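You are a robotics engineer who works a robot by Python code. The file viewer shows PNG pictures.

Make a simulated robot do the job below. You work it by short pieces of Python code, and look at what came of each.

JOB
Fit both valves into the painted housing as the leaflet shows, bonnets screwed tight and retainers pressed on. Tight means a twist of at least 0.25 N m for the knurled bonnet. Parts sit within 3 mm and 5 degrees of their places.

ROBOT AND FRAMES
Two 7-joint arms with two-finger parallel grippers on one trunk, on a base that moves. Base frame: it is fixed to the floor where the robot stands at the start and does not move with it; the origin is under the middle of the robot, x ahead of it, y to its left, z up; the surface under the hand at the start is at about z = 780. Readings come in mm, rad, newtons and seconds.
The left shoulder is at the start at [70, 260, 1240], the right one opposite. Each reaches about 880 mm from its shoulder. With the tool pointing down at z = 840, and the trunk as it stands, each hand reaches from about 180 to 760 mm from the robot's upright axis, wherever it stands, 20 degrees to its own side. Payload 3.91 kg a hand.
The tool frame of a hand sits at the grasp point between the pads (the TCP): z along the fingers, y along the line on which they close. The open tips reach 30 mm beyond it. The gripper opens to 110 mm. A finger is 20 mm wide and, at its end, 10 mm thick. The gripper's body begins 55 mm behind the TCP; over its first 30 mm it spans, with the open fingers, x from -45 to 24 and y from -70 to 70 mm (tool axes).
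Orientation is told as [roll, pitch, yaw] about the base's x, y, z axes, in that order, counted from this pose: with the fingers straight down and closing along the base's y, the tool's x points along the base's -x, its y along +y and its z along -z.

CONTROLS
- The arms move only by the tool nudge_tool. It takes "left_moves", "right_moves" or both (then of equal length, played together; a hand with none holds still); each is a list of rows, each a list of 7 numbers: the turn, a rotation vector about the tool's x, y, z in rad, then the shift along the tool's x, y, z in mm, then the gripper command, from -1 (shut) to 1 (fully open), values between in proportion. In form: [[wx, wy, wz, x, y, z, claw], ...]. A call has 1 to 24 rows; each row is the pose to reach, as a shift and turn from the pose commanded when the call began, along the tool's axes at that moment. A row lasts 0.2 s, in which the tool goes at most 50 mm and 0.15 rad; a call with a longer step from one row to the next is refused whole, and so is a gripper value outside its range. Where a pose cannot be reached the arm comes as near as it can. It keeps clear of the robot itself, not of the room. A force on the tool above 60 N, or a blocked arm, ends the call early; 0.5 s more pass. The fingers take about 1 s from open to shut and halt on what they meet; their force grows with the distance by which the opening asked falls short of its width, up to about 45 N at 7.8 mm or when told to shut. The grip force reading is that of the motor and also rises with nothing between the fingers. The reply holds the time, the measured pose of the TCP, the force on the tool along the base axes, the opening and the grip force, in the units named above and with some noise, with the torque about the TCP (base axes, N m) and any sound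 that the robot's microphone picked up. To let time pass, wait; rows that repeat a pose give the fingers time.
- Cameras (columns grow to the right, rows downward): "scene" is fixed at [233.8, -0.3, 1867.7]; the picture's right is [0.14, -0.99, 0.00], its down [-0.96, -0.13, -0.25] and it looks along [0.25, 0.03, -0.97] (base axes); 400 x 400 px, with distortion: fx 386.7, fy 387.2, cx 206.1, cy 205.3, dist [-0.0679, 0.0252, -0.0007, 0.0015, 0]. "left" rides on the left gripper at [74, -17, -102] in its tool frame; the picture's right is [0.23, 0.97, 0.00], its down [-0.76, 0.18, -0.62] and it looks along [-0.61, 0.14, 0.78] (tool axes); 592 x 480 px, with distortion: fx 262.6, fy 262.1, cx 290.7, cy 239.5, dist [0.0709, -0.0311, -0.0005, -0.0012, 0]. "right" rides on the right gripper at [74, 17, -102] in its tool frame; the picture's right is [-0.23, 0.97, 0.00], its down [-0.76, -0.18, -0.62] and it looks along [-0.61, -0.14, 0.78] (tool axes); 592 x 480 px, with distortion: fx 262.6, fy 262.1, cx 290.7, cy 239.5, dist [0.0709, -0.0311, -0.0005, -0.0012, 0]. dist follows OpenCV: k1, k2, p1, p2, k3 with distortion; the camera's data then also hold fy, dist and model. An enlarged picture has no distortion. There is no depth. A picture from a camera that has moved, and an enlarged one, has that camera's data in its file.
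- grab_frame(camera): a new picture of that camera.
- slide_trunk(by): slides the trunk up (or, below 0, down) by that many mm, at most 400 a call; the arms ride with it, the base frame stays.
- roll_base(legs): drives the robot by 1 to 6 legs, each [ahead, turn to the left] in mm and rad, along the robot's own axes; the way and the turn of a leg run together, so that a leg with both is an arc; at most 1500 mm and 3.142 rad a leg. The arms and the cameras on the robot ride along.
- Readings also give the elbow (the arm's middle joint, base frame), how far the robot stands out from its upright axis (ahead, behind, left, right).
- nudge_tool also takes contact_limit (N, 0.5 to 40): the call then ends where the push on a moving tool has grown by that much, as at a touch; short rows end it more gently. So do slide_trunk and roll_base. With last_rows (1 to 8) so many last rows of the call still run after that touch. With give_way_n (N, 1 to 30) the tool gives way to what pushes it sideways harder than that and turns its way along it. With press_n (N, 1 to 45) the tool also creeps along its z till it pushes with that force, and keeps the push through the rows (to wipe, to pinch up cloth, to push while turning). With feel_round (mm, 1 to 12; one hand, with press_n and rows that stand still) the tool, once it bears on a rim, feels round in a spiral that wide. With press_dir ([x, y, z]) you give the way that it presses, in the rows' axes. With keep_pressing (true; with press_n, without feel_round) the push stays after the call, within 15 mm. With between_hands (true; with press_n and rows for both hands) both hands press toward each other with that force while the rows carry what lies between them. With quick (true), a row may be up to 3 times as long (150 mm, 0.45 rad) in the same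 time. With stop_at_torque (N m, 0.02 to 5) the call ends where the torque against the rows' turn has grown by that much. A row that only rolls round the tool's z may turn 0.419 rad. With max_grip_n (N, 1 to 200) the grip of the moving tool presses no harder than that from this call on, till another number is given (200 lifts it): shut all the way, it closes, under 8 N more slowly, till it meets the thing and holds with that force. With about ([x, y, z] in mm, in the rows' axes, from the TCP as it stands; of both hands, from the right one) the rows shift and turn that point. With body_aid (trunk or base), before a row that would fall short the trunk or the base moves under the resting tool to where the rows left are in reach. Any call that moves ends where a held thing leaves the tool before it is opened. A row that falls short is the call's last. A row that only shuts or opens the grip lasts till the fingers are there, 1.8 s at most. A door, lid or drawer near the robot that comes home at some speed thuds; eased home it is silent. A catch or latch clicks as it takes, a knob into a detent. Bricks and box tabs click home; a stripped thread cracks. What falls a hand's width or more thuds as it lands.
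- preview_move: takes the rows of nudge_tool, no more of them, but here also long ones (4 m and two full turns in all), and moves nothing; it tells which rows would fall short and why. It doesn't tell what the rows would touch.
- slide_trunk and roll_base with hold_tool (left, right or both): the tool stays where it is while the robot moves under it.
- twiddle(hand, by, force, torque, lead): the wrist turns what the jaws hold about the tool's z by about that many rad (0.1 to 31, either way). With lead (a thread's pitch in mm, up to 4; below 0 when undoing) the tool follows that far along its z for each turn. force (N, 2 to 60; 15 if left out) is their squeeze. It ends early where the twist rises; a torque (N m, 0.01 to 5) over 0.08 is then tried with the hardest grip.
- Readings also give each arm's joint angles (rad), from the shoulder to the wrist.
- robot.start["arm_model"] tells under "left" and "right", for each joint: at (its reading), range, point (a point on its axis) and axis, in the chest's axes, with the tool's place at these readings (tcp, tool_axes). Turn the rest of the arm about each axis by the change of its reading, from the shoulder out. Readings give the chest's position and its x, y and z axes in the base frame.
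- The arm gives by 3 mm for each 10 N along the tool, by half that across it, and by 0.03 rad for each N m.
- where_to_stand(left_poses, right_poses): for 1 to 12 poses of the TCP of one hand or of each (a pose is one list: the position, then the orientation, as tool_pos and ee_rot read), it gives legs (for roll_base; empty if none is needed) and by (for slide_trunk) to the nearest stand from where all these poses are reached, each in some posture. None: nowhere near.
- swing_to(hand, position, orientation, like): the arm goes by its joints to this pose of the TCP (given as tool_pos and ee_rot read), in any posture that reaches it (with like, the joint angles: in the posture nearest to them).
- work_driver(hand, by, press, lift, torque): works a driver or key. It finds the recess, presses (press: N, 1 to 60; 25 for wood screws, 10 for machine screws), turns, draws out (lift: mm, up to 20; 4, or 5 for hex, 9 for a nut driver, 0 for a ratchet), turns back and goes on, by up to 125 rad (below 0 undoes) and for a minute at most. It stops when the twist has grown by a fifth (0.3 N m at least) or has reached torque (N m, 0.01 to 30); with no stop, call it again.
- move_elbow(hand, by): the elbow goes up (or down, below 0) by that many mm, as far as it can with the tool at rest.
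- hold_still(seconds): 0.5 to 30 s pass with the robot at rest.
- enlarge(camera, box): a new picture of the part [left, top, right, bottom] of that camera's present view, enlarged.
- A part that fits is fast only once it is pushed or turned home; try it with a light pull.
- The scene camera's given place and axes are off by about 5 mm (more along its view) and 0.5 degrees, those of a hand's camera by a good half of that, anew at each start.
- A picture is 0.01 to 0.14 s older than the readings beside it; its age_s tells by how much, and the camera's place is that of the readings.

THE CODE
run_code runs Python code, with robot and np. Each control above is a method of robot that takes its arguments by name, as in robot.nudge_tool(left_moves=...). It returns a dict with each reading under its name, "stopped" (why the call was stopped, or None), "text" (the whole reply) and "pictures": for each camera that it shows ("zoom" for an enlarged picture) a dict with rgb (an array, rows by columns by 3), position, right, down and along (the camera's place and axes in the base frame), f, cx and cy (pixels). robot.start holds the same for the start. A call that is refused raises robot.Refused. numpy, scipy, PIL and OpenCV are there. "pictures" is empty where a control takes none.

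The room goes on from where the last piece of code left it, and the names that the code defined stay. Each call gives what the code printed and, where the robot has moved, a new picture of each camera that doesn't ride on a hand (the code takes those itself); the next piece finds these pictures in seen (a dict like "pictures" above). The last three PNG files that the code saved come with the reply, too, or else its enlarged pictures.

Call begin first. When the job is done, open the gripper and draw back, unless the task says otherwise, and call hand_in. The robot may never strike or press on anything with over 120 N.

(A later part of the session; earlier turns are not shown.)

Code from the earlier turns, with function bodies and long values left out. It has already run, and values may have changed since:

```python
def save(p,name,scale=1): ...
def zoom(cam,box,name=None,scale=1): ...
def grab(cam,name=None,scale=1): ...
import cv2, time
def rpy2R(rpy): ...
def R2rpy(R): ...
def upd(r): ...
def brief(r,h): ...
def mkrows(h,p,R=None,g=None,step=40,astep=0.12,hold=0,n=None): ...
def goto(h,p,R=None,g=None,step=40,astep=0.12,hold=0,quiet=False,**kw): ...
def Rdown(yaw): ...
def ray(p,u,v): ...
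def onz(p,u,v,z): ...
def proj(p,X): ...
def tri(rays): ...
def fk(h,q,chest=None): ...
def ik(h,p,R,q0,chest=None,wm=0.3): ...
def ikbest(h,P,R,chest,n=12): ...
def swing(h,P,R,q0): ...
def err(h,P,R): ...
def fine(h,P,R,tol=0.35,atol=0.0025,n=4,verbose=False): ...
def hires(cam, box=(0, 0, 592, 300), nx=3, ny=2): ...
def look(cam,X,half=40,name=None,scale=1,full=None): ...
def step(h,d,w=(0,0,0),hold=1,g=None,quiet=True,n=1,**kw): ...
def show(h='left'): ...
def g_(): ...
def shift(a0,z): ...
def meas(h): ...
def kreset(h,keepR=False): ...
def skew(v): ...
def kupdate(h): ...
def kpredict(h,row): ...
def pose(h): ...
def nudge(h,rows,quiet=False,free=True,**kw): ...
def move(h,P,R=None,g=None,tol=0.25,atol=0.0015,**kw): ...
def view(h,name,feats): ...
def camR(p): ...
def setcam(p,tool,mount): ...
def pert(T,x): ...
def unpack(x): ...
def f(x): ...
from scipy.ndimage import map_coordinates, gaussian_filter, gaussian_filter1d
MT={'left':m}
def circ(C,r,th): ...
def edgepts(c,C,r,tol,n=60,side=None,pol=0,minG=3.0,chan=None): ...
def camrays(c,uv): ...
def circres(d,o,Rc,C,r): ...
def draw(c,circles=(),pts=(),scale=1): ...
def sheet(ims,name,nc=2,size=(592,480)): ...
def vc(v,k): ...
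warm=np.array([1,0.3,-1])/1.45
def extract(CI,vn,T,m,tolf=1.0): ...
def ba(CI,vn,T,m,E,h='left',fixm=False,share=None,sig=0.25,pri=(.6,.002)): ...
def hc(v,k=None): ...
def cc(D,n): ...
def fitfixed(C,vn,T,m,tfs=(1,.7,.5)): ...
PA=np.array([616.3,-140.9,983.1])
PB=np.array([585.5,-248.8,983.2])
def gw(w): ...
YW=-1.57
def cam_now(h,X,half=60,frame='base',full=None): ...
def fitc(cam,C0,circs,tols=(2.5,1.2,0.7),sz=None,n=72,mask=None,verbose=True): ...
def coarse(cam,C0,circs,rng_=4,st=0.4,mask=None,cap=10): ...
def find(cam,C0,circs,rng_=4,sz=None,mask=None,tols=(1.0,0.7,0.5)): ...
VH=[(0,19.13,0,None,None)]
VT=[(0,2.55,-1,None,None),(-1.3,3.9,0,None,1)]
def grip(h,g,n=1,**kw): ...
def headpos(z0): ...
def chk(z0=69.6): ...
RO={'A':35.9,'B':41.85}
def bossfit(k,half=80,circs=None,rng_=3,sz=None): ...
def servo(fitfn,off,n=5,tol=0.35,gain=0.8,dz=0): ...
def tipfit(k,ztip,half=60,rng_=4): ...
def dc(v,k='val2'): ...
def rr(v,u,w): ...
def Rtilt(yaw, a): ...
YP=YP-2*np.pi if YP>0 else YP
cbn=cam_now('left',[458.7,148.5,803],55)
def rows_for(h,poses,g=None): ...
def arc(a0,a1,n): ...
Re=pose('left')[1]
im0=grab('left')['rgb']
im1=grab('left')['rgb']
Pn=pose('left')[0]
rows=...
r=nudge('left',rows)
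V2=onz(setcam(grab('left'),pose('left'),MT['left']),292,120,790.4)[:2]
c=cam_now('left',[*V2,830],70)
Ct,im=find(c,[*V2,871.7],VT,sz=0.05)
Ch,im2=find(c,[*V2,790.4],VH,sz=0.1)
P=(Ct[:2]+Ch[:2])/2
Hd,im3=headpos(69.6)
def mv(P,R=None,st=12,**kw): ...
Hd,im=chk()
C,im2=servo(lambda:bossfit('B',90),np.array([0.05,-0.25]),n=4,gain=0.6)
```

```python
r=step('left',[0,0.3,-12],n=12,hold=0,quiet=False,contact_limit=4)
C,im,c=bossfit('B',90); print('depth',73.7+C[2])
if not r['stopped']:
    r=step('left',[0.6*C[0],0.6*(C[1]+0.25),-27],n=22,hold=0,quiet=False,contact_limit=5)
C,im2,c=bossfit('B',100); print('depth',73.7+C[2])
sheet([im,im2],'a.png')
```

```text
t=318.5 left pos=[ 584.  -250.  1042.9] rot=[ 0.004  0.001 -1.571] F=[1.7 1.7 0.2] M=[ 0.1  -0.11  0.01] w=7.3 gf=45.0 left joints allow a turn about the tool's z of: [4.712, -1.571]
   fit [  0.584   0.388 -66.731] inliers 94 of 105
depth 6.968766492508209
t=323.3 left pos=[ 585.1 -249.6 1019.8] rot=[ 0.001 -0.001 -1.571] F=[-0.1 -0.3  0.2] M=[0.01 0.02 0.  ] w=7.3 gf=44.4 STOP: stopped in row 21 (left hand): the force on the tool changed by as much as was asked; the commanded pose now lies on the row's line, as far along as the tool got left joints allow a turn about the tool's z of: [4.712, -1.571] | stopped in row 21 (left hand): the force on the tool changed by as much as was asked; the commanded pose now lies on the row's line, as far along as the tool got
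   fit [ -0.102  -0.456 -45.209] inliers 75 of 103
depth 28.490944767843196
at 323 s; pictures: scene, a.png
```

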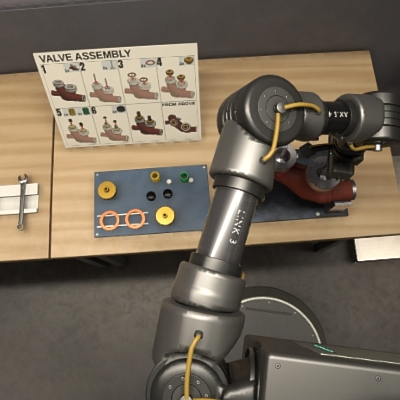

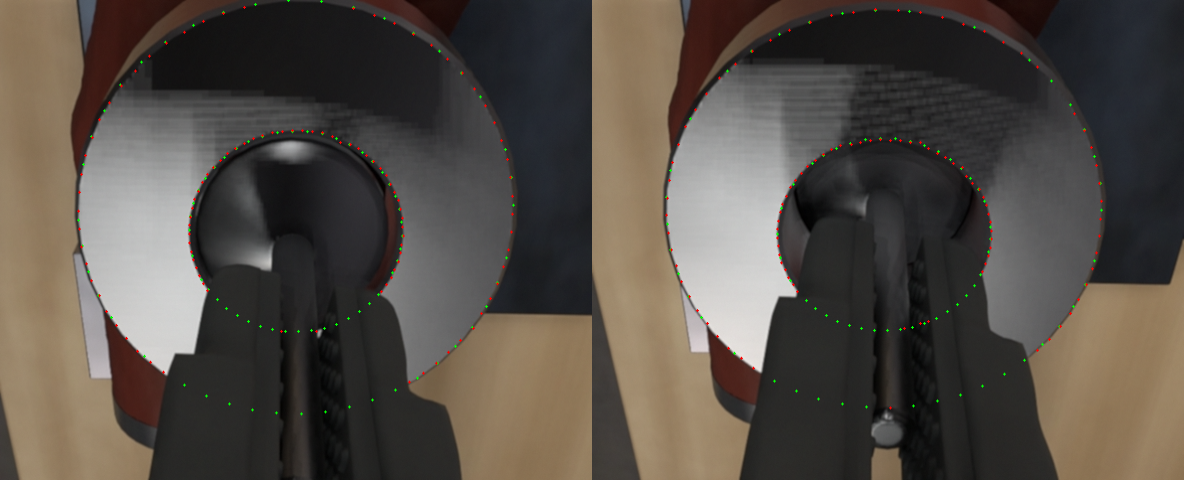

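```python
grip('left',gw(30),n=2)
step('left',[0,0,55],n=5,quiet=False)
C,im,c=bossfit('B',95); Ct,im2,c2=tipfit('B',pose('left')[0][2]+C[2]+56.1); print(Ct-C)
mv([560,-200,1110],st=30); YWW=-1.37
W2=np.array([442.2,235.3]); W1=np.array([427.5,307.7])
move('left',[470,150,1050],Rdown(YWW),g=gw(68))
mv([*W2,845],Rdown(YWW),st=35)
WC=[(0,28.58,-1,warm,None),(0,20.57,1,warm,None)]
def relfit(X,circs,half=80,rng_=3,sz=None,mask=None):
    tp,tR=pose('left'); full=grab('left'); tool=(np.zeros(3),tR); fc=setcam(full,tool,MT['left']); c=setcam(look('left',np.array(X)-tp,half,full=fc),tool,MT['left'])
    C,im=find(c,np.array(X)-tp,circs,rng_=rng_,sz=sz,mask=mask); return C,im,c
Cw,im3,c=relfit([*W2,796.5],WC,90)
sheet([im,im2,im3,grab('left')['rgb']],'a.png')
```

```text
t=324.0 left pos=[ 585.7 -250.5 1019.9] rot=[ 0.001 -0.001 -1.571] F=[0.1 0.8 0.7] M=[ 0.   -0.01 -0.01] w=30.4 gf=0.1 left joints allow a turn about the tool's z of: [4.712, -1.571]
t=325.5 left pos=[ 585.4 -248.5 1073.5] rot=[ 0.001 -0.001 -1.571] F=[ 0.2 -0.1 -0.8] M=[0.02 0.   0.01] w=30.4 gf=0.0 left joints allow a turn about the tool's z of: [4.887, -1.571]
   fit [ -0.08    0.176 -99.465] inliers 119 of 132
   fit [  0.188  -0.169 -43.368] inliers 19 of 37
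[ 0.268 -0.345 56.097]
est [ 560. -200. 1110.] [ 0.    0.   -1.57] t=327.7 left pos=[ 560.5 -199.8 1110.7] rot=[ 0.001 -0.001 -1.571] F=[ 0.6 -0.6  0.7] M=[0.   0.   0.04] w=30.4 gf=0.1 left joints allow a turn about the tool's z of: [4.887, -1.396]
est [ 470.  150. 1050.] [ 0.    0.   -1.37] t=331.6 left pos=[ 469.4  150.4 1051.3] rot=[ 0.    0.   -1.37] F=[ 0.2  0.3 -0.2] M=[0.01 0.   0.02] w=68.1 gf=0.0 left joints allow a turn about the tool's z of: [4.189, -1.745]
est [442.2 235.3 845. ] [ 0.    0.   -1.37] t=334.1 left pos=[442.5 235.2 843.3] rot=[ 0.     0.002 -1.37 ] F=[-0.1  0.4  0.5] M=[0.   0.01 0.03] w=68.1 gf=0.0 left joints allow a turn about the tool's z of: [3.84, -2.269]
   fit [  0.123  -1.193 -47.205] inliers 121 of 139
at 334 s; pictures: scene, a.png
```

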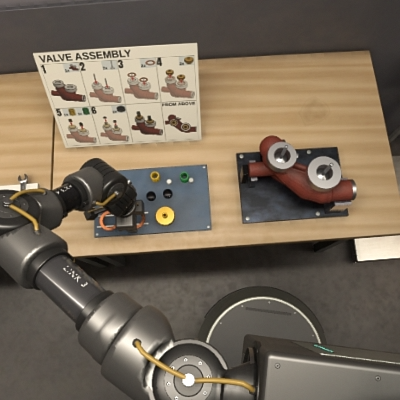

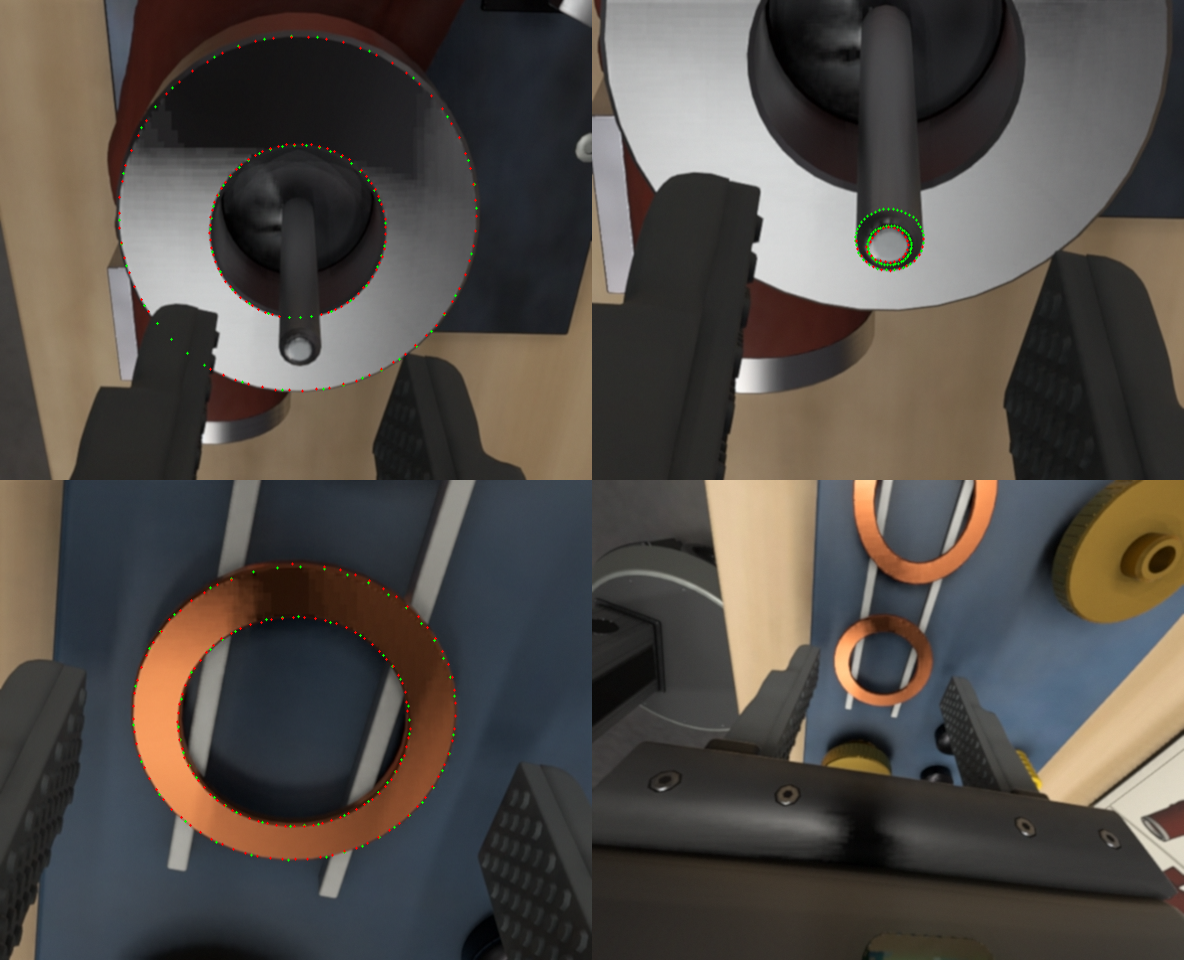

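```python
step('left',[Cw[0],Cw[1],Cw[2]+25.0],n=5,quiet=False,contact_limit=5)
Cw,im,c=relfit([*W2,796.5],WC,100)
grip('left',-1,n=2)
step('left',[0,0,10],n=3,quiet=False)
r=upd(robot.hold_still(seconds=1)); brief(r,'left')
Cw,im2,c=relfit(pose('left')[0]+[0,0,Cw[2]],WC,100)
sheet([im,im2],'a.png')
```

```text
t=335.5 left pos=[443.9 232.  822.3] rot=[ 0.     0.    -1.372] F=[ 1.2 -0.6 -0.6] M=[-0.01  0.01  0.  ] w=68.1 gf=0.1 left joints allow a turn about the tool's z of: [3.84, -2.269]
   fit [ -1.275   2.769 -26.235] inliers 91 of 121
t=336.7 left pos=[442.6 231.3 821.5] rot=[ 0.     0.    -1.372] F=[ 0.5 -0.2  1.3] M=[-0.02  0.    0.01] w=56.4 gf=45.5 left joints allow a turn about the tool's z of: [3.84, -2.269]
t=337.6 left pos=[444.  232.8 833.1] rot=[ 0.    0.   -1.37] F=[ 0.8  0.1 -0.5] M=[ 0.04 -0.03  0.01] w=56.4 gf=45.1 left joints allow a turn about the tool's z of: [3.84, -2.269]
t=338.6 left pos=[444.1 232.7 832.8] rot=[ 0.    0.   -1.37] F=[ 0.4 -0.5 -0.4] M=[-0.01  0.03  0.02] w=56.4 gf=45.1 
   fit [ -0.462   2.634 -25.038] inliers 90 of 124
at 339 s; pictures: scene, a.png
```

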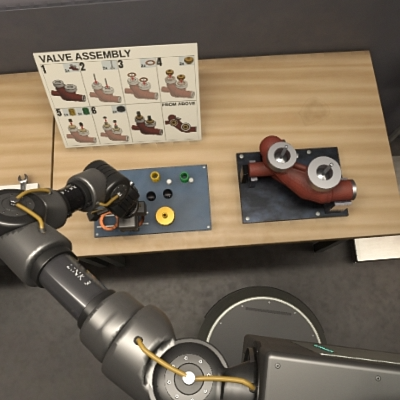

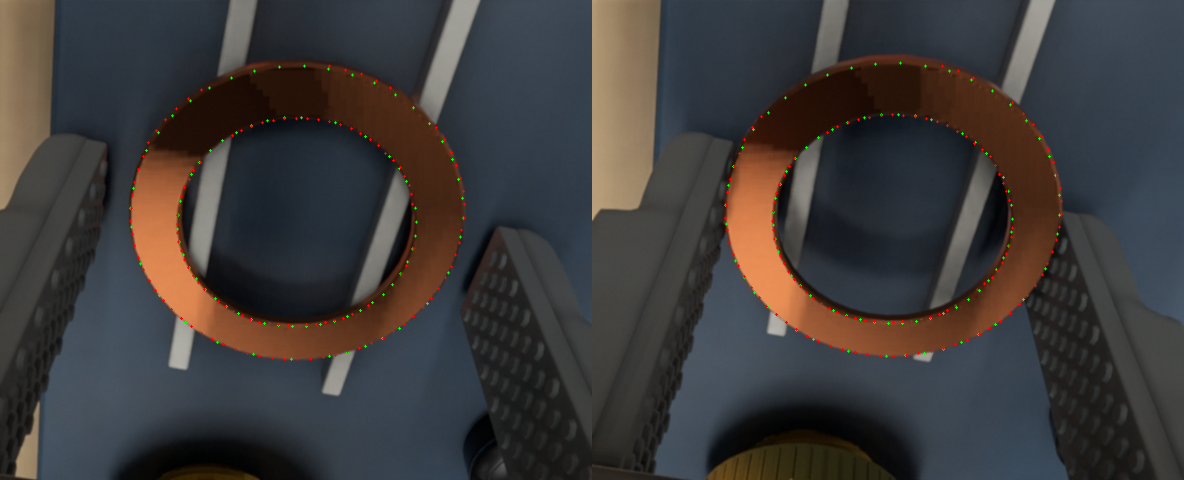

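```python
RW=Rdown(YWW)
mv([445,235,880],RW); mv([540,40,900],RW,st=15); mv([545,10,1080],RW,st=12)
Cw,im,c=relfit(pose('left')[0]+Cw,WC,100)
mv([550,-190,1080],RW,st=15); mv([PB[0]-Cw[0],PB[1]-Cw[1],1075],RW); mv([PB[0]-Cw[0],PB[1]-Cw[1],PB[2]+30+4],RW,st=10,contact_limit=4)
WC0=[(0,28.58,0,None,None),(0,20.57,0,None,None)]
Cw2,im2,c=relfit(pose('left')[0]+Cw,WC,100,rng_=1.5)
C,im3,c=bossfit('B',120,circs=[(0,RO['B'],0,None,None)])
sheet([im,im2,im3],'a.png')
```

```text
est [445. 235. 880.] [ 0.    0.   -1.37] t=340.5 left pos=[444.9 234.2 880.5] rot=[ 0.    0.   -1.37] F=[ 1.  -1.   0.4] M=[ 0.03  0.   -0.02] w=56.4 gf=45.4 left joints allow a turn about the tool's z of: [3.84, -2.269]
est [540.  40. 900.] [ 0.    0.   -1.37] t=345.5 left pos=[540.6  38.9 900. ] rot=[ 0.    0.   -1.37] F=[ 0.1  0.1 -0.4] M=[ 0.    0.   -0.03] w=56.4 gf=45.1 left joints allow a turn about the tool's z of: [4.363, -1.745]
est [ 545.16    10.101 1080.001] [-0.   -0.   -1.37] t=349.5 left pos=[ 545.8   10.5 1080. ] rot=[ 0.     0.    -1.372] F=[ 0.6 -0.6 -0.4] M=[ 0.05 -0.01  0.01] w=56.4 gf=45.0 left joints allow a turn about the tool's z of: [4.538, -1.396]
   fit [ -0.381   2.091 -25.687] inliers 58 of 60
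est [ 550. -190. 1080.] [ 0.    0.   -1.37] t=353.4 left pos=[ 549.8 -189.5 1078.7] rot=[ 0.    0.   -1.37] F=[ 0.5 -0.3 -0.2] M=[ 0.02 -0.01 -0.01] w=56.4 gf=44.9 left joints allow a turn about the tool's z of: [5.061, -1.222]
est [ 585.881 -250.891 1075.   ] [ 0.    0.   -1.37] t=355.5 left pos=[ 586.5 -251.7 1075.9] rot=[-0.001  0.    -1.37 ] F=[-0.3 -0.4 -0.4] M=[0.02 0.   0.01] w=56.4 gf=45.3 left joints allow a turn about the tool's z of: [5.061, -1.396]
est [ 585.881 -250.891 1009.3  ] [ 0.    0.   -1.37] t=359.1 left pos=[ 586.8 -252.5 1008.9] rot=[-0.001  0.    -1.37 ] F=[0.6 0.5 0.7] M=[-0.04  0.    0.02] w=56.4 gf=45.3 left joints allow a turn about the tool's z of: [4.887, -1.396]
   fit [ -0.503   2.783 -24.827] inliers 98 of 130
   fit [ -1.758   3.636 -33.398] inliers 53 of 57
at 359 s; pictures: scene, a.png
```

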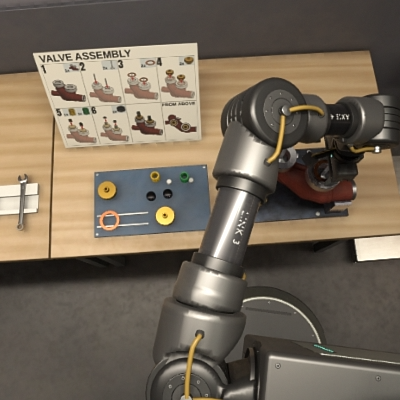

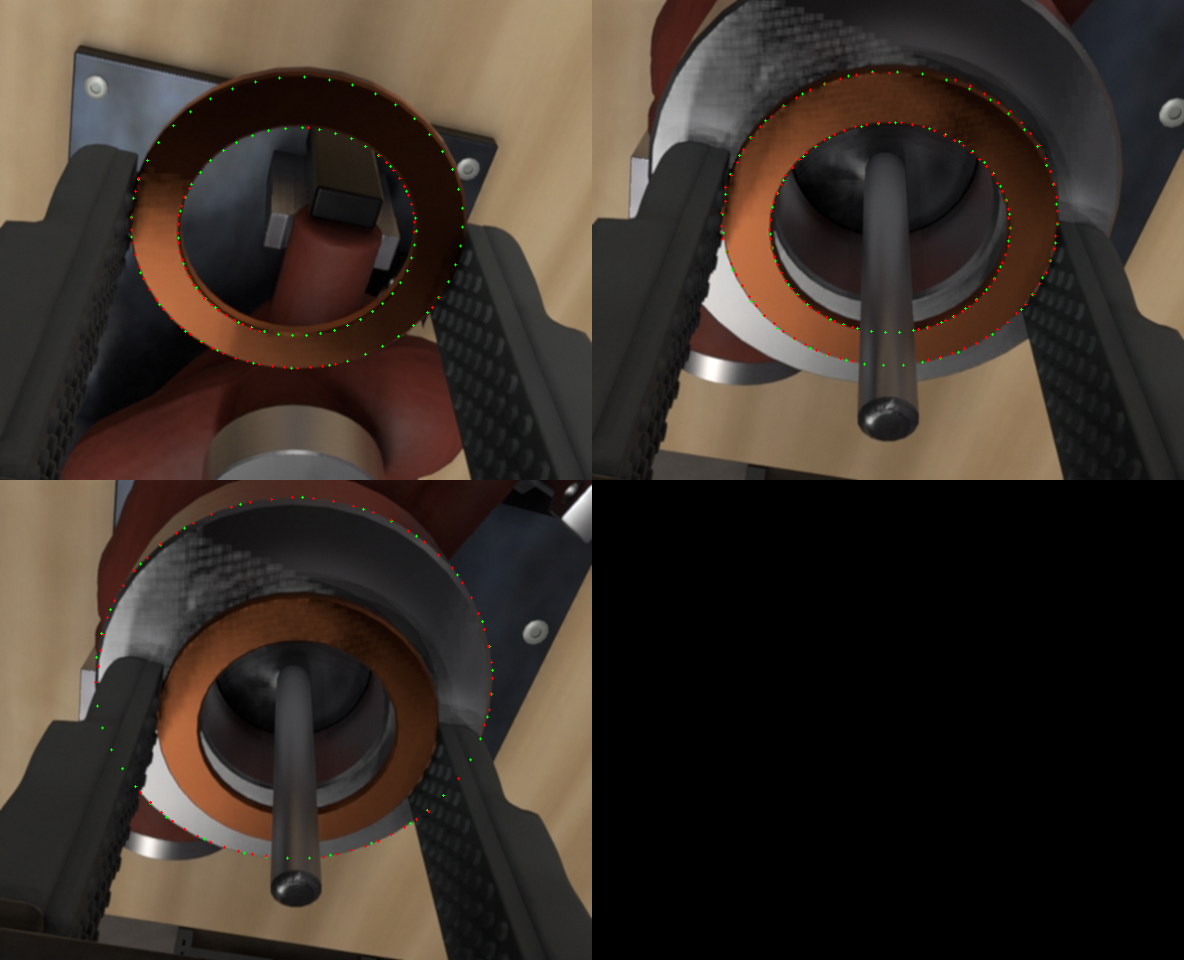

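```python
offw=np.array([-0.5,2.7])
fb=lambda:bossfit('B',120,circs=[(0,RO['B'],0,None,None)],rng_=4)
step('left',[C[0]-offw[0],C[1]-offw[1],-2.0])
C,im=servo(fb,offw,n=7,tol=0.35,gain=0.6)
show()
sheet([im],'a.png')
```

```text
fit [  0.752   1.646 -32.462] inliers 46 of 51
   servo err [ 1.252 -1.054] z -32.46
   fit [ -0.127   4.147 -31.472] inliers 53 of 56
   servo err [0.373 1.447] z -31.47
   fit [ -0.523   1.654 -32.801] inliers 45 of 55
   servo err [-0.023 -1.046] z -32.8
   fit [ -0.445   2.369 -32.529] inliers 46 of 53
   servo err [ 0.055 -0.331] z -32.53
361.1 [ 586.  -251.7 1006.9] [-0.001  0.    -1.37 ] [ 1.693 -0.079 -2.032  1.389 -1.127  0.202  1.682]
at 361 s; pictures: scene, a.png
```

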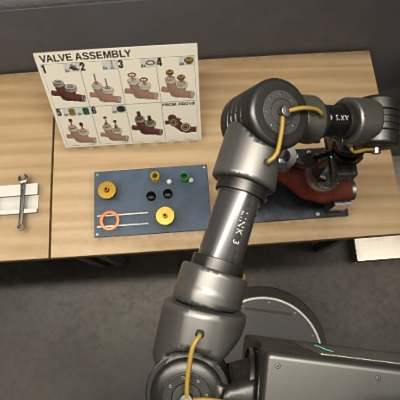

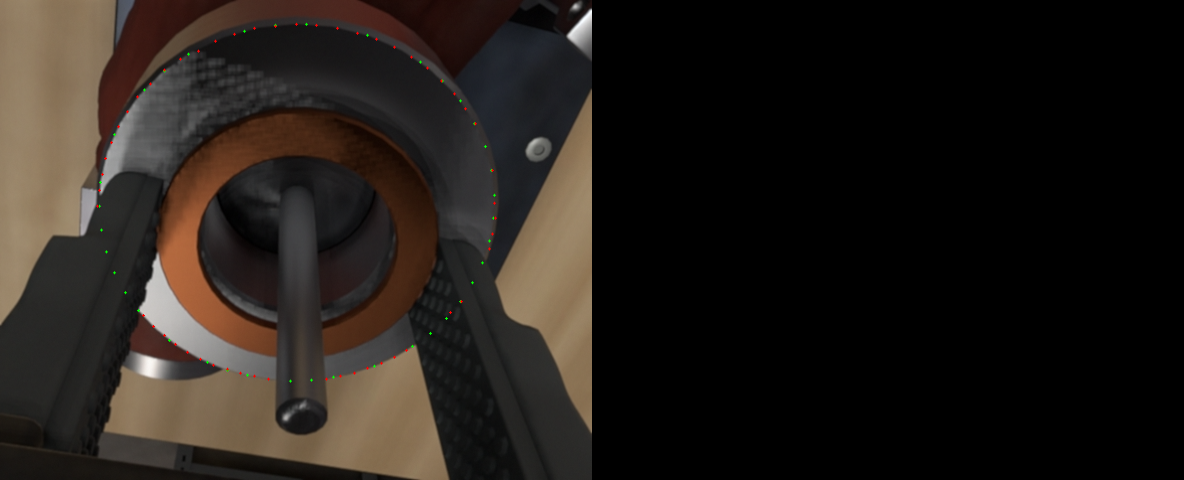

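```python
step('left',[0,0,-1.0],quiet=False)
C,im,c=fb()
grip('left',gw(64),n=2)
step('left',[0,0,75],n=5,quiet=False)
def washer_check(k):
    Cb,im1,c=bossfit(k,90,circs=[(0,RO[k],0,None,None)],rng_=4)
    Cw,im2=find(c,Cb+[0,0,2.2],[(0,28.58,0,None,None),(0,20.57,0,None,None)],rng_=3,sz=0.3)
    print('washer offset',Cw-Cb); return Cw-Cb,im1,im2
d,im1,im2=washer_check('B')
step('left',[0,-45,0],n=3)
d,im3,im4=washer_check('B')
sheet([im1,im2,im3,im4],'a.png')
```

```text
t=361.6 left pos=[ 585.6 -252.7 1006.9] rot=[ 0.002  0.    -1.37 ] F=[-0.3  0.2  0. ] M=[ 0.03  0.01 -0.02] w=56.4 gf=45.0 left joints allow a turn about the tool's z of: [4.887, -1.396]
   fit [ -0.535   2.542 -31.277] inliers 46 of 55
t=362.6 left pos=[ 585.9 -252.8 1006.8] rot=[ 0.    0.   -1.37] F=[-0.4  0.   0.8] M=[ 0.02 -0.03  0.02] w=63.8 gf=0.0 left joints allow a turn about the tool's z of: [4.887, -1.396]
t=364.3 left pos=[ 587.  -252.2 1082.2] rot=[ 0.    0.   -1.37] F=[ 0.2  0.2 -0.1] M=[ 0.01 -0.01 -0.02] w=63.8 gf=0.1 left joints allow a turn about the tool's z of: [5.061, -1.396]
   fit [  -2.003    4.526 -105.28 ] inliers 62 of 72
   fit [  -1.838    3.755 -103.613] inliers 105 of 140
washer offset [ 0.164 -0.771  1.667]
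   fit [   0.329   45.482 -107.029] inliers 61 of 61
   fit [   0.566   45.543 -104.707] inliers 120 of 140
washer offset [0.237 0.061 2.322]
at 365 s; pictures: scene, a.png
```

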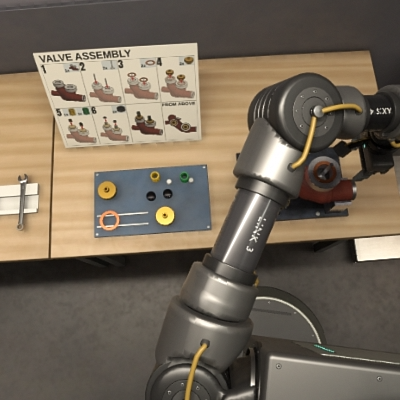

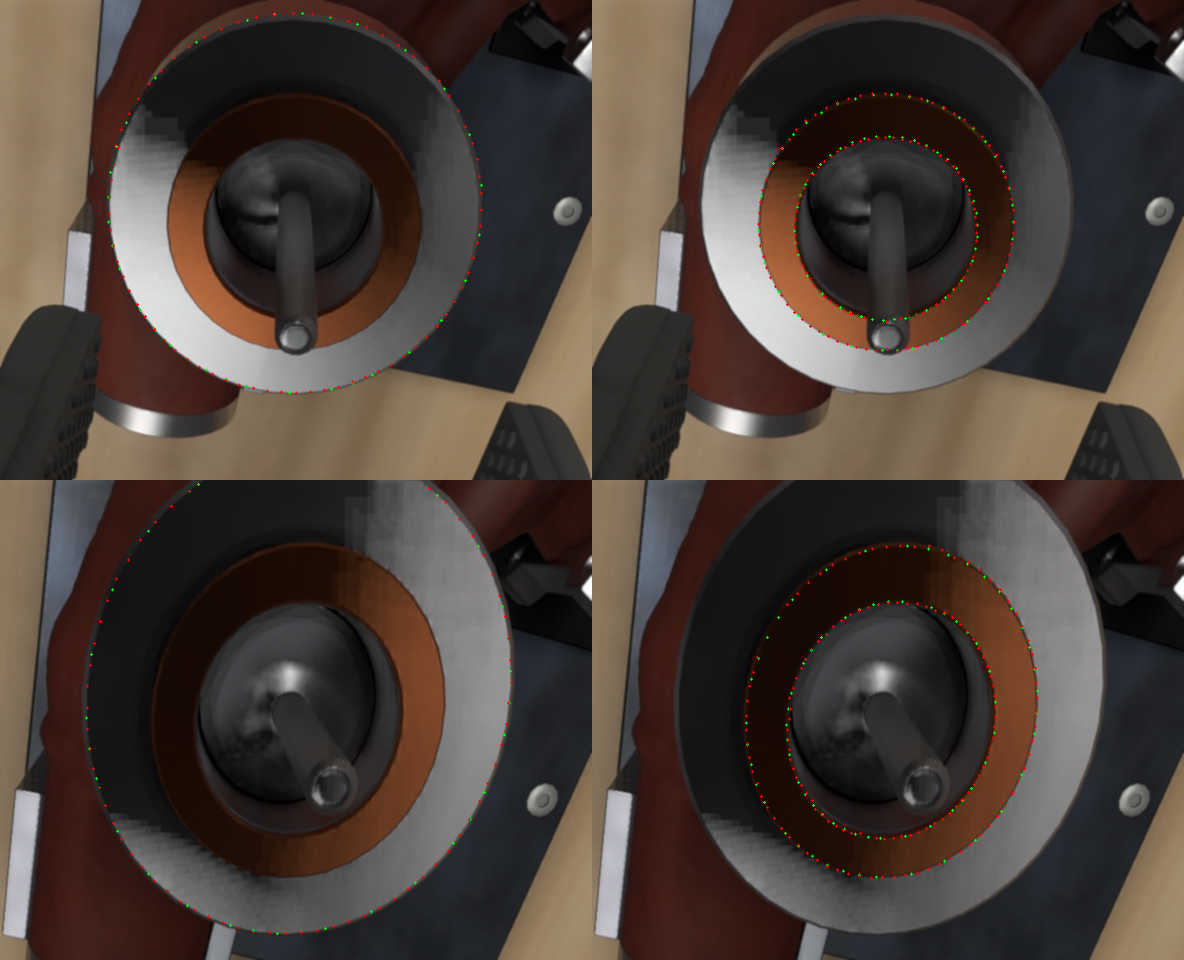

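```python
mv([560,-200,1110],RW,st=30)
move('left',[470,200,1050],RW,g=gw(68))
mv([*W1,880],RW,st=35); mv([*W1,840],RW,st=15)
Cw,im,c=relfit([*W1,796.5],WC,90,rng_=4)
step('left',[Cw[0],Cw[1],Cw[2]+25.2],n=5,quiet=False,contact_limit=5)
Cw,im1,c=relfit([*W1,796.5],WC,100,rng_=4)
if np.linalg.norm(Cw[:2])>1 or abs(Cw[2]+25.2)>0.8:
    step('left',[0.7*Cw[0],0.7*Cw[1],0.7*(Cw[2]+25.2)]); Cw,im1,c=relfit([*W1,796.5],WC,100,rng_=4)
assert -26.3<Cw[2]<-23
grip('left',-1,n=2)
step('left',[0,0,10],n=3,quiet=False)
r=upd(robot.hold_still(seconds=1)); brief(r,'left')
Cw,im2,c=relfit(pose('left')[0]+[0,0,Cw[2]],WC0,100)
sheet([im1,im2],'a.png')
```

```text
est [ 560. -200. 1110.] [ 0.    0.   -1.37] t=367.5 left pos=[ 560.9 -198.8 1110.4] rot=[ 0.    0.   -1.37] F=[ 0.  -0.4 -0.4] M=[0.05 0.01 0.  ] w=63.8 gf=0.1 left joints allow a turn about the tool's z of: [5.061, -1.222]
est [ 470.  200. 1050.] [ 0.    0.   -1.37] t=371.5 left pos=[ 469.3  200.2 1050. ] rot=[ 0.    0.   -1.37] F=[-0.6 -0.1 -0.8] M=[-0.02  0.    0.01] w=67.8 gf=0.1 left joints allow a turn about the tool's z of: [4.014, -1.92]
est [427.5 307.7 880. ] [ 0.    0.   -1.37] t=374.4 left pos=[426.6 305.8 880. ] rot=[ 0.    0.   -1.37] F=[-0.7 -0.2  0.3] M=[-0.03  0.01 -0.03] w=67.8 gf=0.1 left joints allow a turn about the tool's z of: [3.665, -2.443]
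est [427.5 307.7 840. ] [ 0.    0.   -1.37] t=376.1 left pos=[427.2 308.7 838.5] rot=[ 0.    0.   -1.37] F=[-0.1  0.5 -0.4] M=[-0.01  0.02  0.03] w=67.8 gf=0.0 left joints allow a turn about the tool's z of: [3.665, -2.443]
   fit [  0.602  -0.8   -42.221] inliers 125 of 142
t=377.5 left pos=[430.7 307.8 820.8] rot=[-0.001  0.    -1.37 ] F=[0.  0.5 0. ] M=[-0.01 -0.01  0.01] w=67.8 gf=0.0 left joints allow a turn about the tool's z of: [3.665, -2.618]
   fit [ -1.476  -0.39  -24.093] inliers 111 of 134
   fit [  0.225   0.702 -25.792] inliers 118 of 138
t=379.2 left pos=[427.7 307.4 822.5] rot=[ 0.    0.   -1.37] F=[-1.  -0.6 -0.1] M=[-0.01 -0.01  0.02] w=56.5 gf=44.9 left joints allow a turn about the tool's z of: [3.665, -2.618]
t=380.1 left pos=[425.9 307.6 831.8] rot=[ 0.    0.   -1.37] F=[-0.1  0.  -0.4] M=[0.02 0.03 0.01] w=56.5 gf=45.1 left joints allow a turn about the tool's z of: [3.665, -2.443]
t=381.1 left pos=[425.9 307.7 831.6] rot=[ 0.    0.   -1.37] F=[ 0.2 -0.8 -0.1] M=[ 0.01 -0.04 -0.03] w=56.5 gf=45.2 
   fit [  0.026   0.077 -26.103] inliers 118 of 138
at 381 s; pictures: scene, a.png
```

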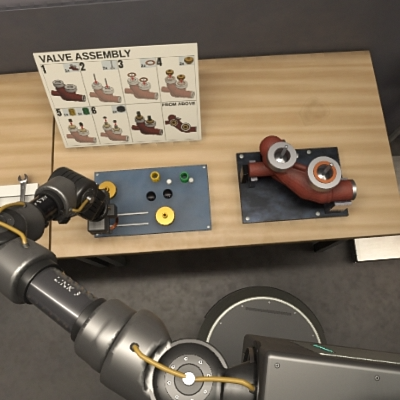

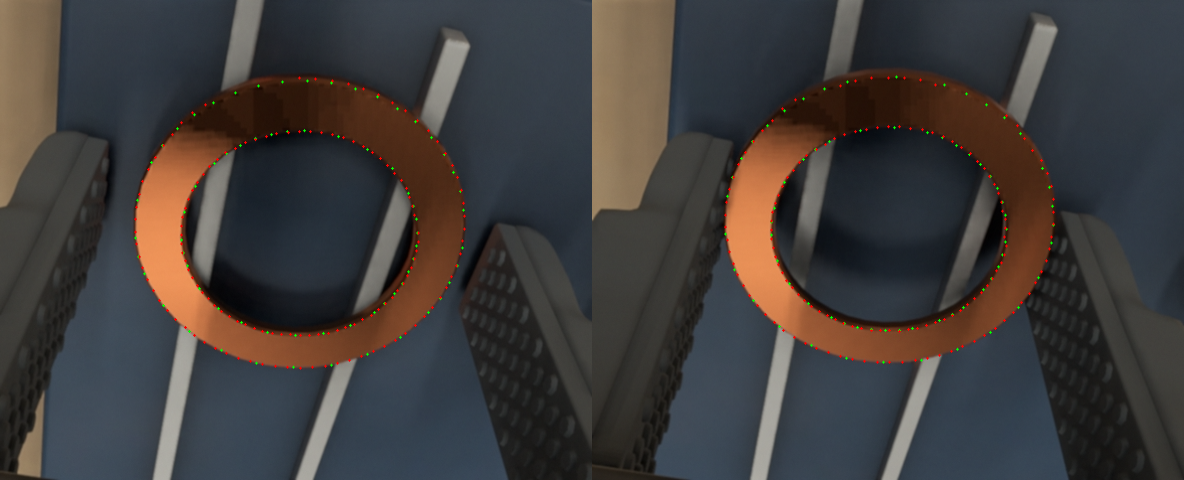

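```python
mv([432,305,880],RW); mv([560,40,900],RW,st=15); mv([590,10,1080],RW,st=12)
mv([PA[0],PA[1],1078],RW,st=15); mv([PA[0]-Cw[0],PA[1]-Cw[1],PA[2]+30+2.5],RW,st=10,contact_limit=4)
Cw2,im2,c=relfit(pose('left')[0]+Cw,WC0,100,rng_=1.5)
fa=lambda:bossfit('A',110,circs=[(0,RO['A'],0,None,None)],rng_=4)
offw=(Cw2[:2]+Cw[:2])/2
C,im=servo(fa,offw,n=7,tol=0.35,gain=0.55)
show()
sheet([im2,im],'a.png')
```

```text
est [432. 305. 880.] [ 0.    0.   -1.37] t=383.2 left pos=[430.8 305.9 881. ] rot=[ 0.    0.   -1.37] F=[-0.4 -0.1  0.4] M=[-0.01  0.01  0.01] w=56.5 gf=44.8 left joints allow a turn about the tool's z of: [3.665, -2.443]
est [560.  40. 900.] [ 0.    0.   -1.37] t=388.2 left pos=[559.   39.7 899.5] rot=[ 0.    0.   -1.37] F=[ 0.2  0.3 -0.3] M=[-0.01  0.   -0.03] w=56.5 gf=45.1 left joints allow a turn about the tool's z of: [4.363, -1.92]
est [ 590.   10. 1080.] [ 0.    0.   -1.37] t=392.4 left pos=[ 590.5   10.3 1081.4] rot=[ 0.    0.   -1.37] F=[ 0.2  0.  -1.1] M=[ 0.01 -0.01  0.01] w=56.5 gf=45.2 left joints allow a turn about the tool's z of: [4.538, -1.571]
est [ 616.3 -140.9 1078. ] [ 0.    0.   -1.37] t=395.9 left pos=[ 617.  -140.3 1078.2] rot=[ 0.    0.   -1.37] F=[-0.2 -0.1 -0.4] M=[ 0.02 -0.02 -0.03] w=56.5 gf=45.4 left joints allow a turn about the tool's z of: [4.712, -1.571]
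est [ 616.274 -140.977 1007.8  ] [ 0.    0.   -1.37] t=399.7 left pos=[ 617.8 -140.4 1008.1] rot=[ 0.    0.   -1.37] F=[-0.3 -1.7 -0.2] M=[0.02 0.04 0.02] w=56.5 gf=45.1 left joints allow a turn about the tool's z of: [4.712, -1.571]
   fit [ -0.054   0.095 -26.044] inliers 111 of 133
   fit [ -0.518  -0.611 -33.458] inliers 54 of 57
   servo err [-0.504 -0.697] z -33.46
   fit [ -0.593  -0.319 -33.379] inliers 53 of 57
   servo err [-0.579 -0.405] z -33.38
   fit [  0.241  -0.098 -33.081] inliers 53 of 56
   servo err [ 0.255 -0.183] z -33.08
400.7 [ 615.7 -140.2 1007.8] [ 0.    0.   -1.37] [ 1.681  0.182 -2.005  1.47  -1.171  0.148  1.492]
at 401 s; pictures: scene, a.png
```

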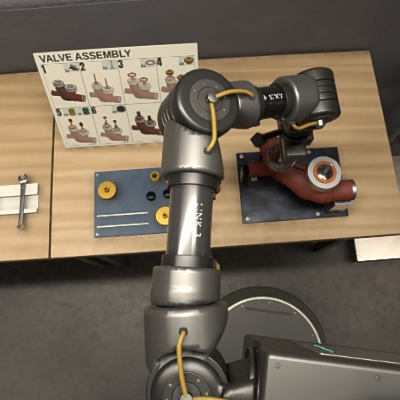

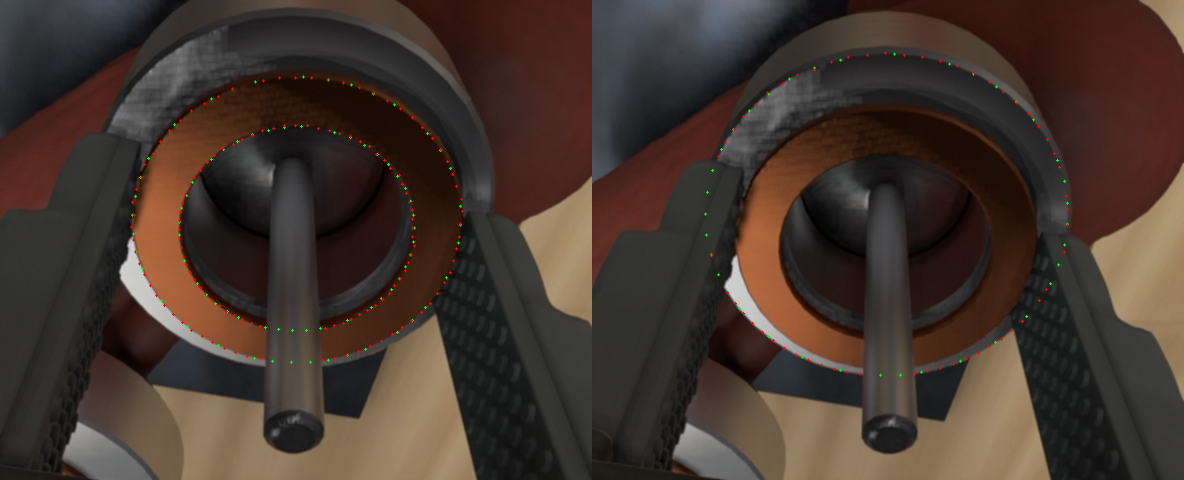

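```python
step('left',[0.1,-0.1,-2.0],quiet=False)
C,im=servo(fa,offw,n=6,tol=0.45,gain=0.5)
grip('left',gw(64),n=2)
step('left',[0,0,75],n=5,quiet=False)
step('left',[-10,-45,0],n=3)
d,im3,im4=washer_check('A')
sheet([im3,im4],'a.png')
```

```text
t=401.4 left pos=[ 615.3 -140.8 1005.8] rot=[ 0.    0.   -1.37] F=[-0.7  0.  -0.2] M=[ 0.01  0.03 -0.04] w=56.5 gf=44.8 left joints allow a turn about the tool's z of: [4.712, -1.571]
   fit [  1.099   0.073 -31.847] inliers 49 of 55
   servo err [ 1.113 -0.013] z -31.85
   fit [  0.72    0.153 -31.357] inliers 51 of 56
   servo err [0.734 0.068] z -31.36
   fit [ -0.506   0.114 -31.309] inliers 50 of 55
   servo err [-0.492  0.028] z -31.31
   fit [ -0.448   0.151 -31.283] inliers 51 of 57
   servo err [-0.434  0.065] z -31.28
t=403.9 left pos=[ 617.3 -141.2 1003.9] rot=[ 0.    0.   -1.37] F=[-0.7  0.1  0.4] M=[ 0.   -0.02 -0.02] w=63.8 gf=0.0 left joints allow a turn about the tool's z of: [4.712, -1.571]
t=405.3 left pos=[ 614.2 -141.6 1082.1] rot=[ 0.    0.   -1.37] F=[ 0.6 -0.2 -0.5] M=[-0.01 -0.01  0.02] w=63.8 gf=0.1 left joints allow a turn about the tool's z of: [4.712, -1.396]
   fit [   8.906   44.802 -102.595] inliers 55 of 67
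   fit [   9.434   45.534 -100.094] inliers 104 of 137
washer offset [0.528 0.732 2.502]
at 406 s; pictures: scene, a.png
```

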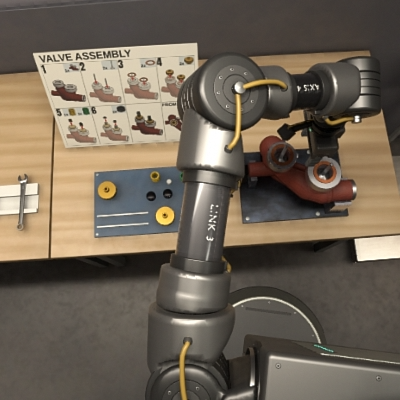

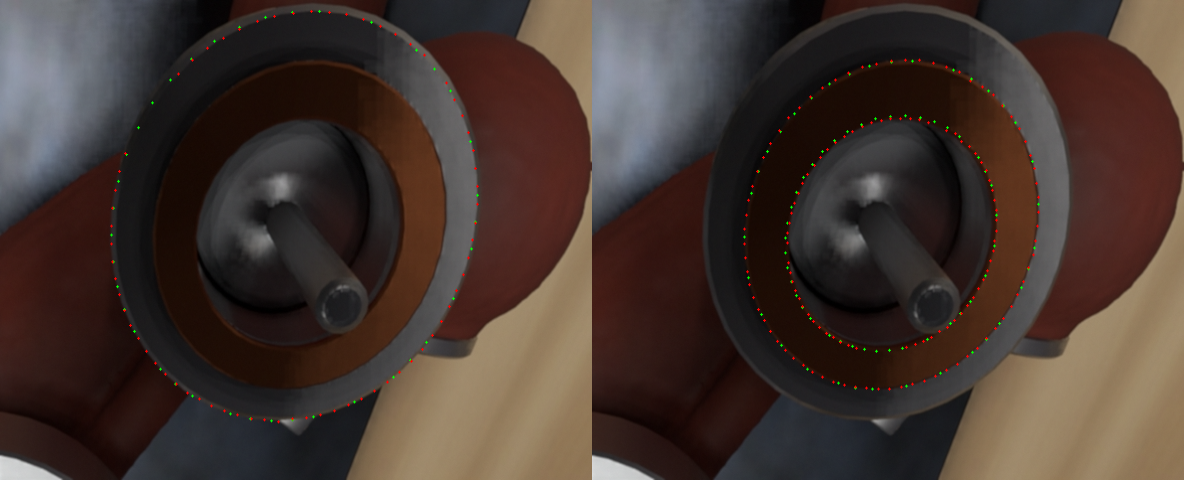

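```python
Cb,im=find(cbn,[458.7,148.5,813.6],[(0,26.0,0,None,None),(10,4.45,0,None,None)],rng_=3,sz=1.0)
a0=np.arctan2(cbn['position'][1]-Cb[1],cbn['position'][0]-Cb[0])
th=a0+np.linspace(-1.2,1.2,500); zz=np.linspace(804,783,420)
def unwrap(r):
    P=np.stack([Cb[0]+r*np.cos(th)[None]+0*zz[:,None],Cb[1]+r*np.sin(th)[None]+0*zz[:,None],zz[:,None]+0*th[None]+(Cb[2]-813.6)],-1)
    uv=proj(cbn,P.reshape(-1,3)).reshape(len(zz),len(th),2).astype(np.float32)
    return cv2.remap(cbn['rgb'],uv[...,0],uv[...,1],cv2.INTER_CUBIC)
U=unwrap(19.3); U2=np.clip(U.astype(float)*2.2,0,255).astype(np.uint8)
from scipy.signal import find_peaks
for col in (100,250,400):
    pr=gaussian_filter1d(U[:,col-10:col+10].astype(float).mean((1,2)),2); pk,_=find_peaks(-pr,prominence=3); print(col,zz[pk].round(2))
sheet([im,U2],'a.png')
```

```text
fit [458.105 147.835 813.297] inliers 60 of 81
100 [795.13 793.07 791.17 787.66]
250 [796.88 794.88 792.92 790.92 787.21]
400 [796.08 795.03 793.07 791.07 788.96 787.46]
at 406 s; pictures: a.png
```

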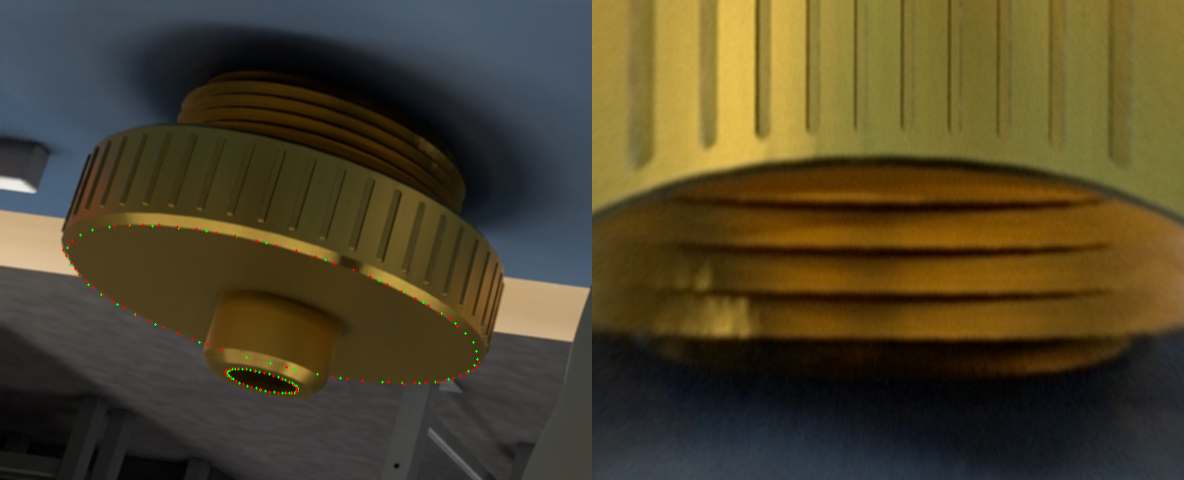

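```python
B2=np.array([458.7,148.5]); B1=np.array([511.8,328.0])
BC=[(0,26.0,0,None,None),(10,4.45,0,None,None)]
mv([580,-100,1110],RW,st=30)
move('left',[470,130,1050],RW,g=gw(66))
mv([*B2,875],RW,st=35)
Cb,im,c=relfit([*B2,813.6],BC,90,rng_=4)
def servo3(fitfn,off,n=6,tol=0.35,tolz=0.8,gain=0.55):
    for i in range(n):
        C,im,c=fitfn(); e=C-off; print('   servo err',e)
        if np.linalg.norm(e[:2])<tol and abs(e[2])<tolz: break
        if i<n-1: step('left',gain*e*[1,1,1 if abs(e[2])>0.5 else 0],hold=1)
    return C,im
step('left',[Cb[0],Cb[1],Cb[2]+20.0],n=6,quiet=False,contact_limit=5)
Cb,im1=servo3(lambda:relfit(pose('left')[0]+[0,0,-20],BC,100,rng_=3),np.array([0,0,-20.]),n=8)
sheet([im,im1],'a.png')
```

```text
est [ 579.964  -99.873 1110.018] [ 0.   -0.   -1.37] t=407.7 left pos=[ 579.8  -99.3 1110.1] rot=[ 0.    0.   -1.37] F=[0.6 0.7 0.6] M=[0.02 0.01 0.02] w=63.8 gf=0.1 left joints allow a turn about the tool's z of: [4.712, -1.396]
est [ 470.  130. 1050.] [ 0.    0.   -1.37] t=410.4 left pos=[ 470.   128.1 1050.6] rot=[ 0.    0.   -1.37] F=[-0.2 -0.1 -1. ] M=[ 0.01 -0.02 -0.01] w=65.6 gf=0.1 left joints allow a turn about the tool's z of: [4.189, -1.571]
est [458.714 148.29  875.052] [-0.   -0.   -1.37] t=412.7 left pos=[458.8 147.5 875.3] rot=[ 0.    0.   -1.37] F=[-0.3 -0.3 -0.3] M=[ 0.   -0.01  0.01] w=65.6 gf=0.0 left joints allow a turn about the tool's z of: [4.014, -1.92]
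   fit [  0.31   -0.178 -61.199] inliers 87 of 93
t=414.8 left pos=[460.  148.9 833.7] rot=[ 0.    0.   -1.37] F=[ 0.3 -1.4 -0.2] M=[ 0.   -0.02  0.01] w=65.6 gf=0.0 left joints allow a turn about the tool's z of: [4.014, -2.094]
   fit [ -0.417  -0.386 -19.718] inliers 89 of 93
   servo err [-0.417 -0.386  0.282]
   fit [ -0.641  -0.351 -19.893] inliers 88 of 92
   servo err [-0.641 -0.351  0.107]
   fit [  0.203  -0.315 -19.836] inliers 87 of 93
   servo err [ 0.203 -0.315  0.164]
   fit [  0.995  -0.231 -20.269] inliers 87 of 91
   servo err [ 0.995 -0.231 -0.269]
   fit [  0.536  -0.577 -20.512] inliers 92 of 94
   servo err [ 0.536 -0.577 -0.512]
   fit [ -0.819   0.356 -20.3  ] inliers 87 of 93
   servo err [-0.819  0.356 -0.3  ]
   fit [ -1.093   0.346 -20.255] inliers 87 of 93
   servo err [-1.093  0.346 -0.255]
   fit [ -0.085  -0.733 -20.201] inliers 88 of 93
   servo err [-0.085 -0.733 -0.201]
at 418 s; pictures: scene, a.png
```

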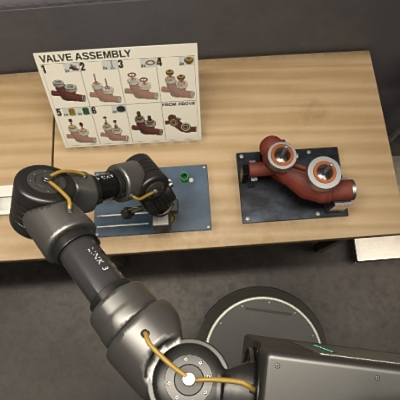

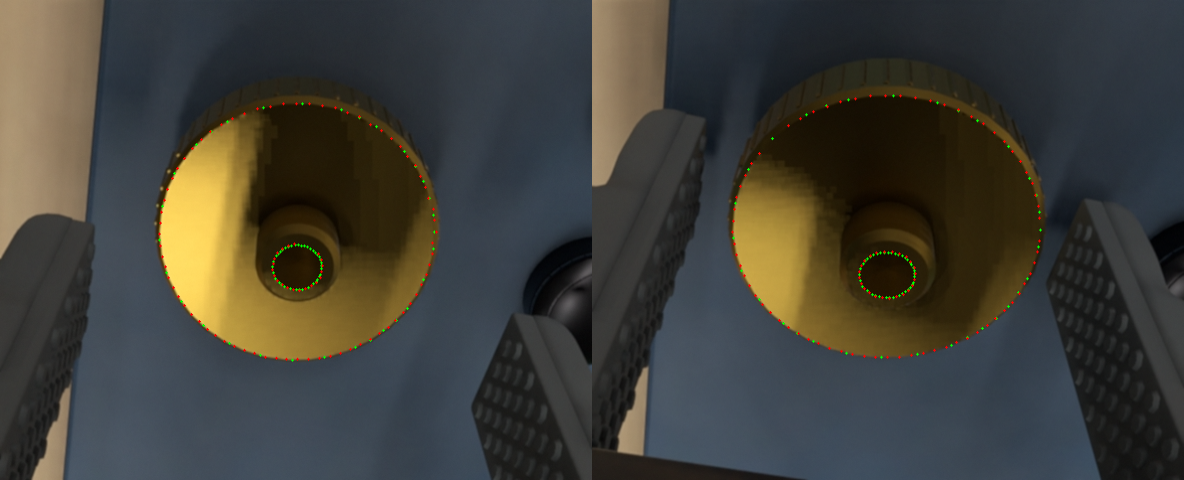

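```python
grip('left',-1,n=2)
step('left',[0,0,10],n=3,quiet=False)
r=upd(robot.hold_still(seconds=1)); brief(r,'left')
Cb,im,c=relfit(pose('left')[0]+[0,0,-20],BC,100,rng_=2)
mv([462,145,890],RW); mv([540,40,910],RW,st=15); mv([545,10,1095],RW,st=12)
Cb1,im1,c=relfit(pose('left')[0]+Cb,BC,100,rng_=2)
mv([550,-190,1095],RW,st=15); mv([PB[0],PB[1]+40,1092],RW)
C,im2,c=bossfit('B',100,circs=[(0,RO['B'],0,None,None),(2.2,28.58,0,None,None),(2.2,20.57,0,None,None)])
sheet([im,im1,im2,grab('left')['rgb']],'a.png')
```

```text
t=419.3 left pos=[458.1 148.5 834.5] rot=[ 0.002  0.    -1.37 ] F=[-0.7 -1.3  0.2] M=[ 0.05 -0.04  0.  ] w=53.6 gf=45.3 left joints allow a turn about the tool's z of: [4.014, -2.094]
t=420.3 left pos=[458.2 149.9 843.2] rot=[ 0.    0.   -1.37] F=[-0.8  0.  -3.4] M=[-0.01  0.03  0.  ] w=53.6 gf=44.8 left joints allow a turn about the tool's z of: [4.014, -2.094]
t=421.3 left pos=[458.2 149.9 842.9] rot=[ 0.    0.   -1.37] F=[ 0.6  0.5 -3.7] M=[0.02 0.   0.01] w=53.6 gf=44.9 
   fit [  0.223  -0.686 -20.055] inliers 87 of 92
est [461.89  144.95  889.828] [-0.   -0.   -1.37] t=422.4 left pos=[461.3 144.7 888.9] rot=[ 0.    0.   -1.37] F=[ 0.   0.3 -3. ] M=[0.02 0.02 0.03] w=53.6 gf=44.6 left joints allow a turn about the tool's z of: [4.014, -1.92]
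est [539.987  40.238 909.983] [-0.    0.   -1.37] t=424.8 left pos=[539.9  41.3 909.9] rot=[ 0.    0.   -1.37] F=[-0.6 -0.3 -3.1] M=[ 0.02 -0.02  0.02] w=53.6 gf=45.5 left joints allow a turn about the tool's z of: [4.363, -1.745]
est [ 545.   10. 1095.] [ 0.    0.   -1.37] t=428.9 left pos=[ 546.4   10.4 1095.6] rot=[ 0.    0.   -1.37] F=[ 0.4  0.2 -3.2] M=[-0.02  0.03  0.01] w=53.6 gf=45.2 left joints allow a turn about the tool's z of: [4.538, -1.396]
   fit [  0.152  -0.626 -19.841] inliers 76 of 89
est [ 550. -190. 1095.] [ 0.    0.   -1.37] t=432.8 left pos=[ 551.8 -190.2 1095. ] rot=[ 0.    0.   -1.37] F=[-0.5 -0.3 -4.4] M=[-0.01 -0.02  0.01] w=53.6 gf=44.9 left joints allow a turn about the tool's z of: [5.061, -1.222]
est [ 585.543 -208.713 1092.17 ] [-0.   -0.   -1.37] t=434.2 left pos=[ 585.8 -208.4 1092.7] rot=[ 0.     0.    -1.372] F=[ 0.2  0.3 -4.7] M=[0.   0.02 0.05] w=53.6 gf=45.0 left joints allow a turn about the tool's z of: [4.887, -1.396]
   fit [  -0.184  -38.992 -116.28 ] inliers 48 of 74
at 434 s; pictures: scene, a.png
```

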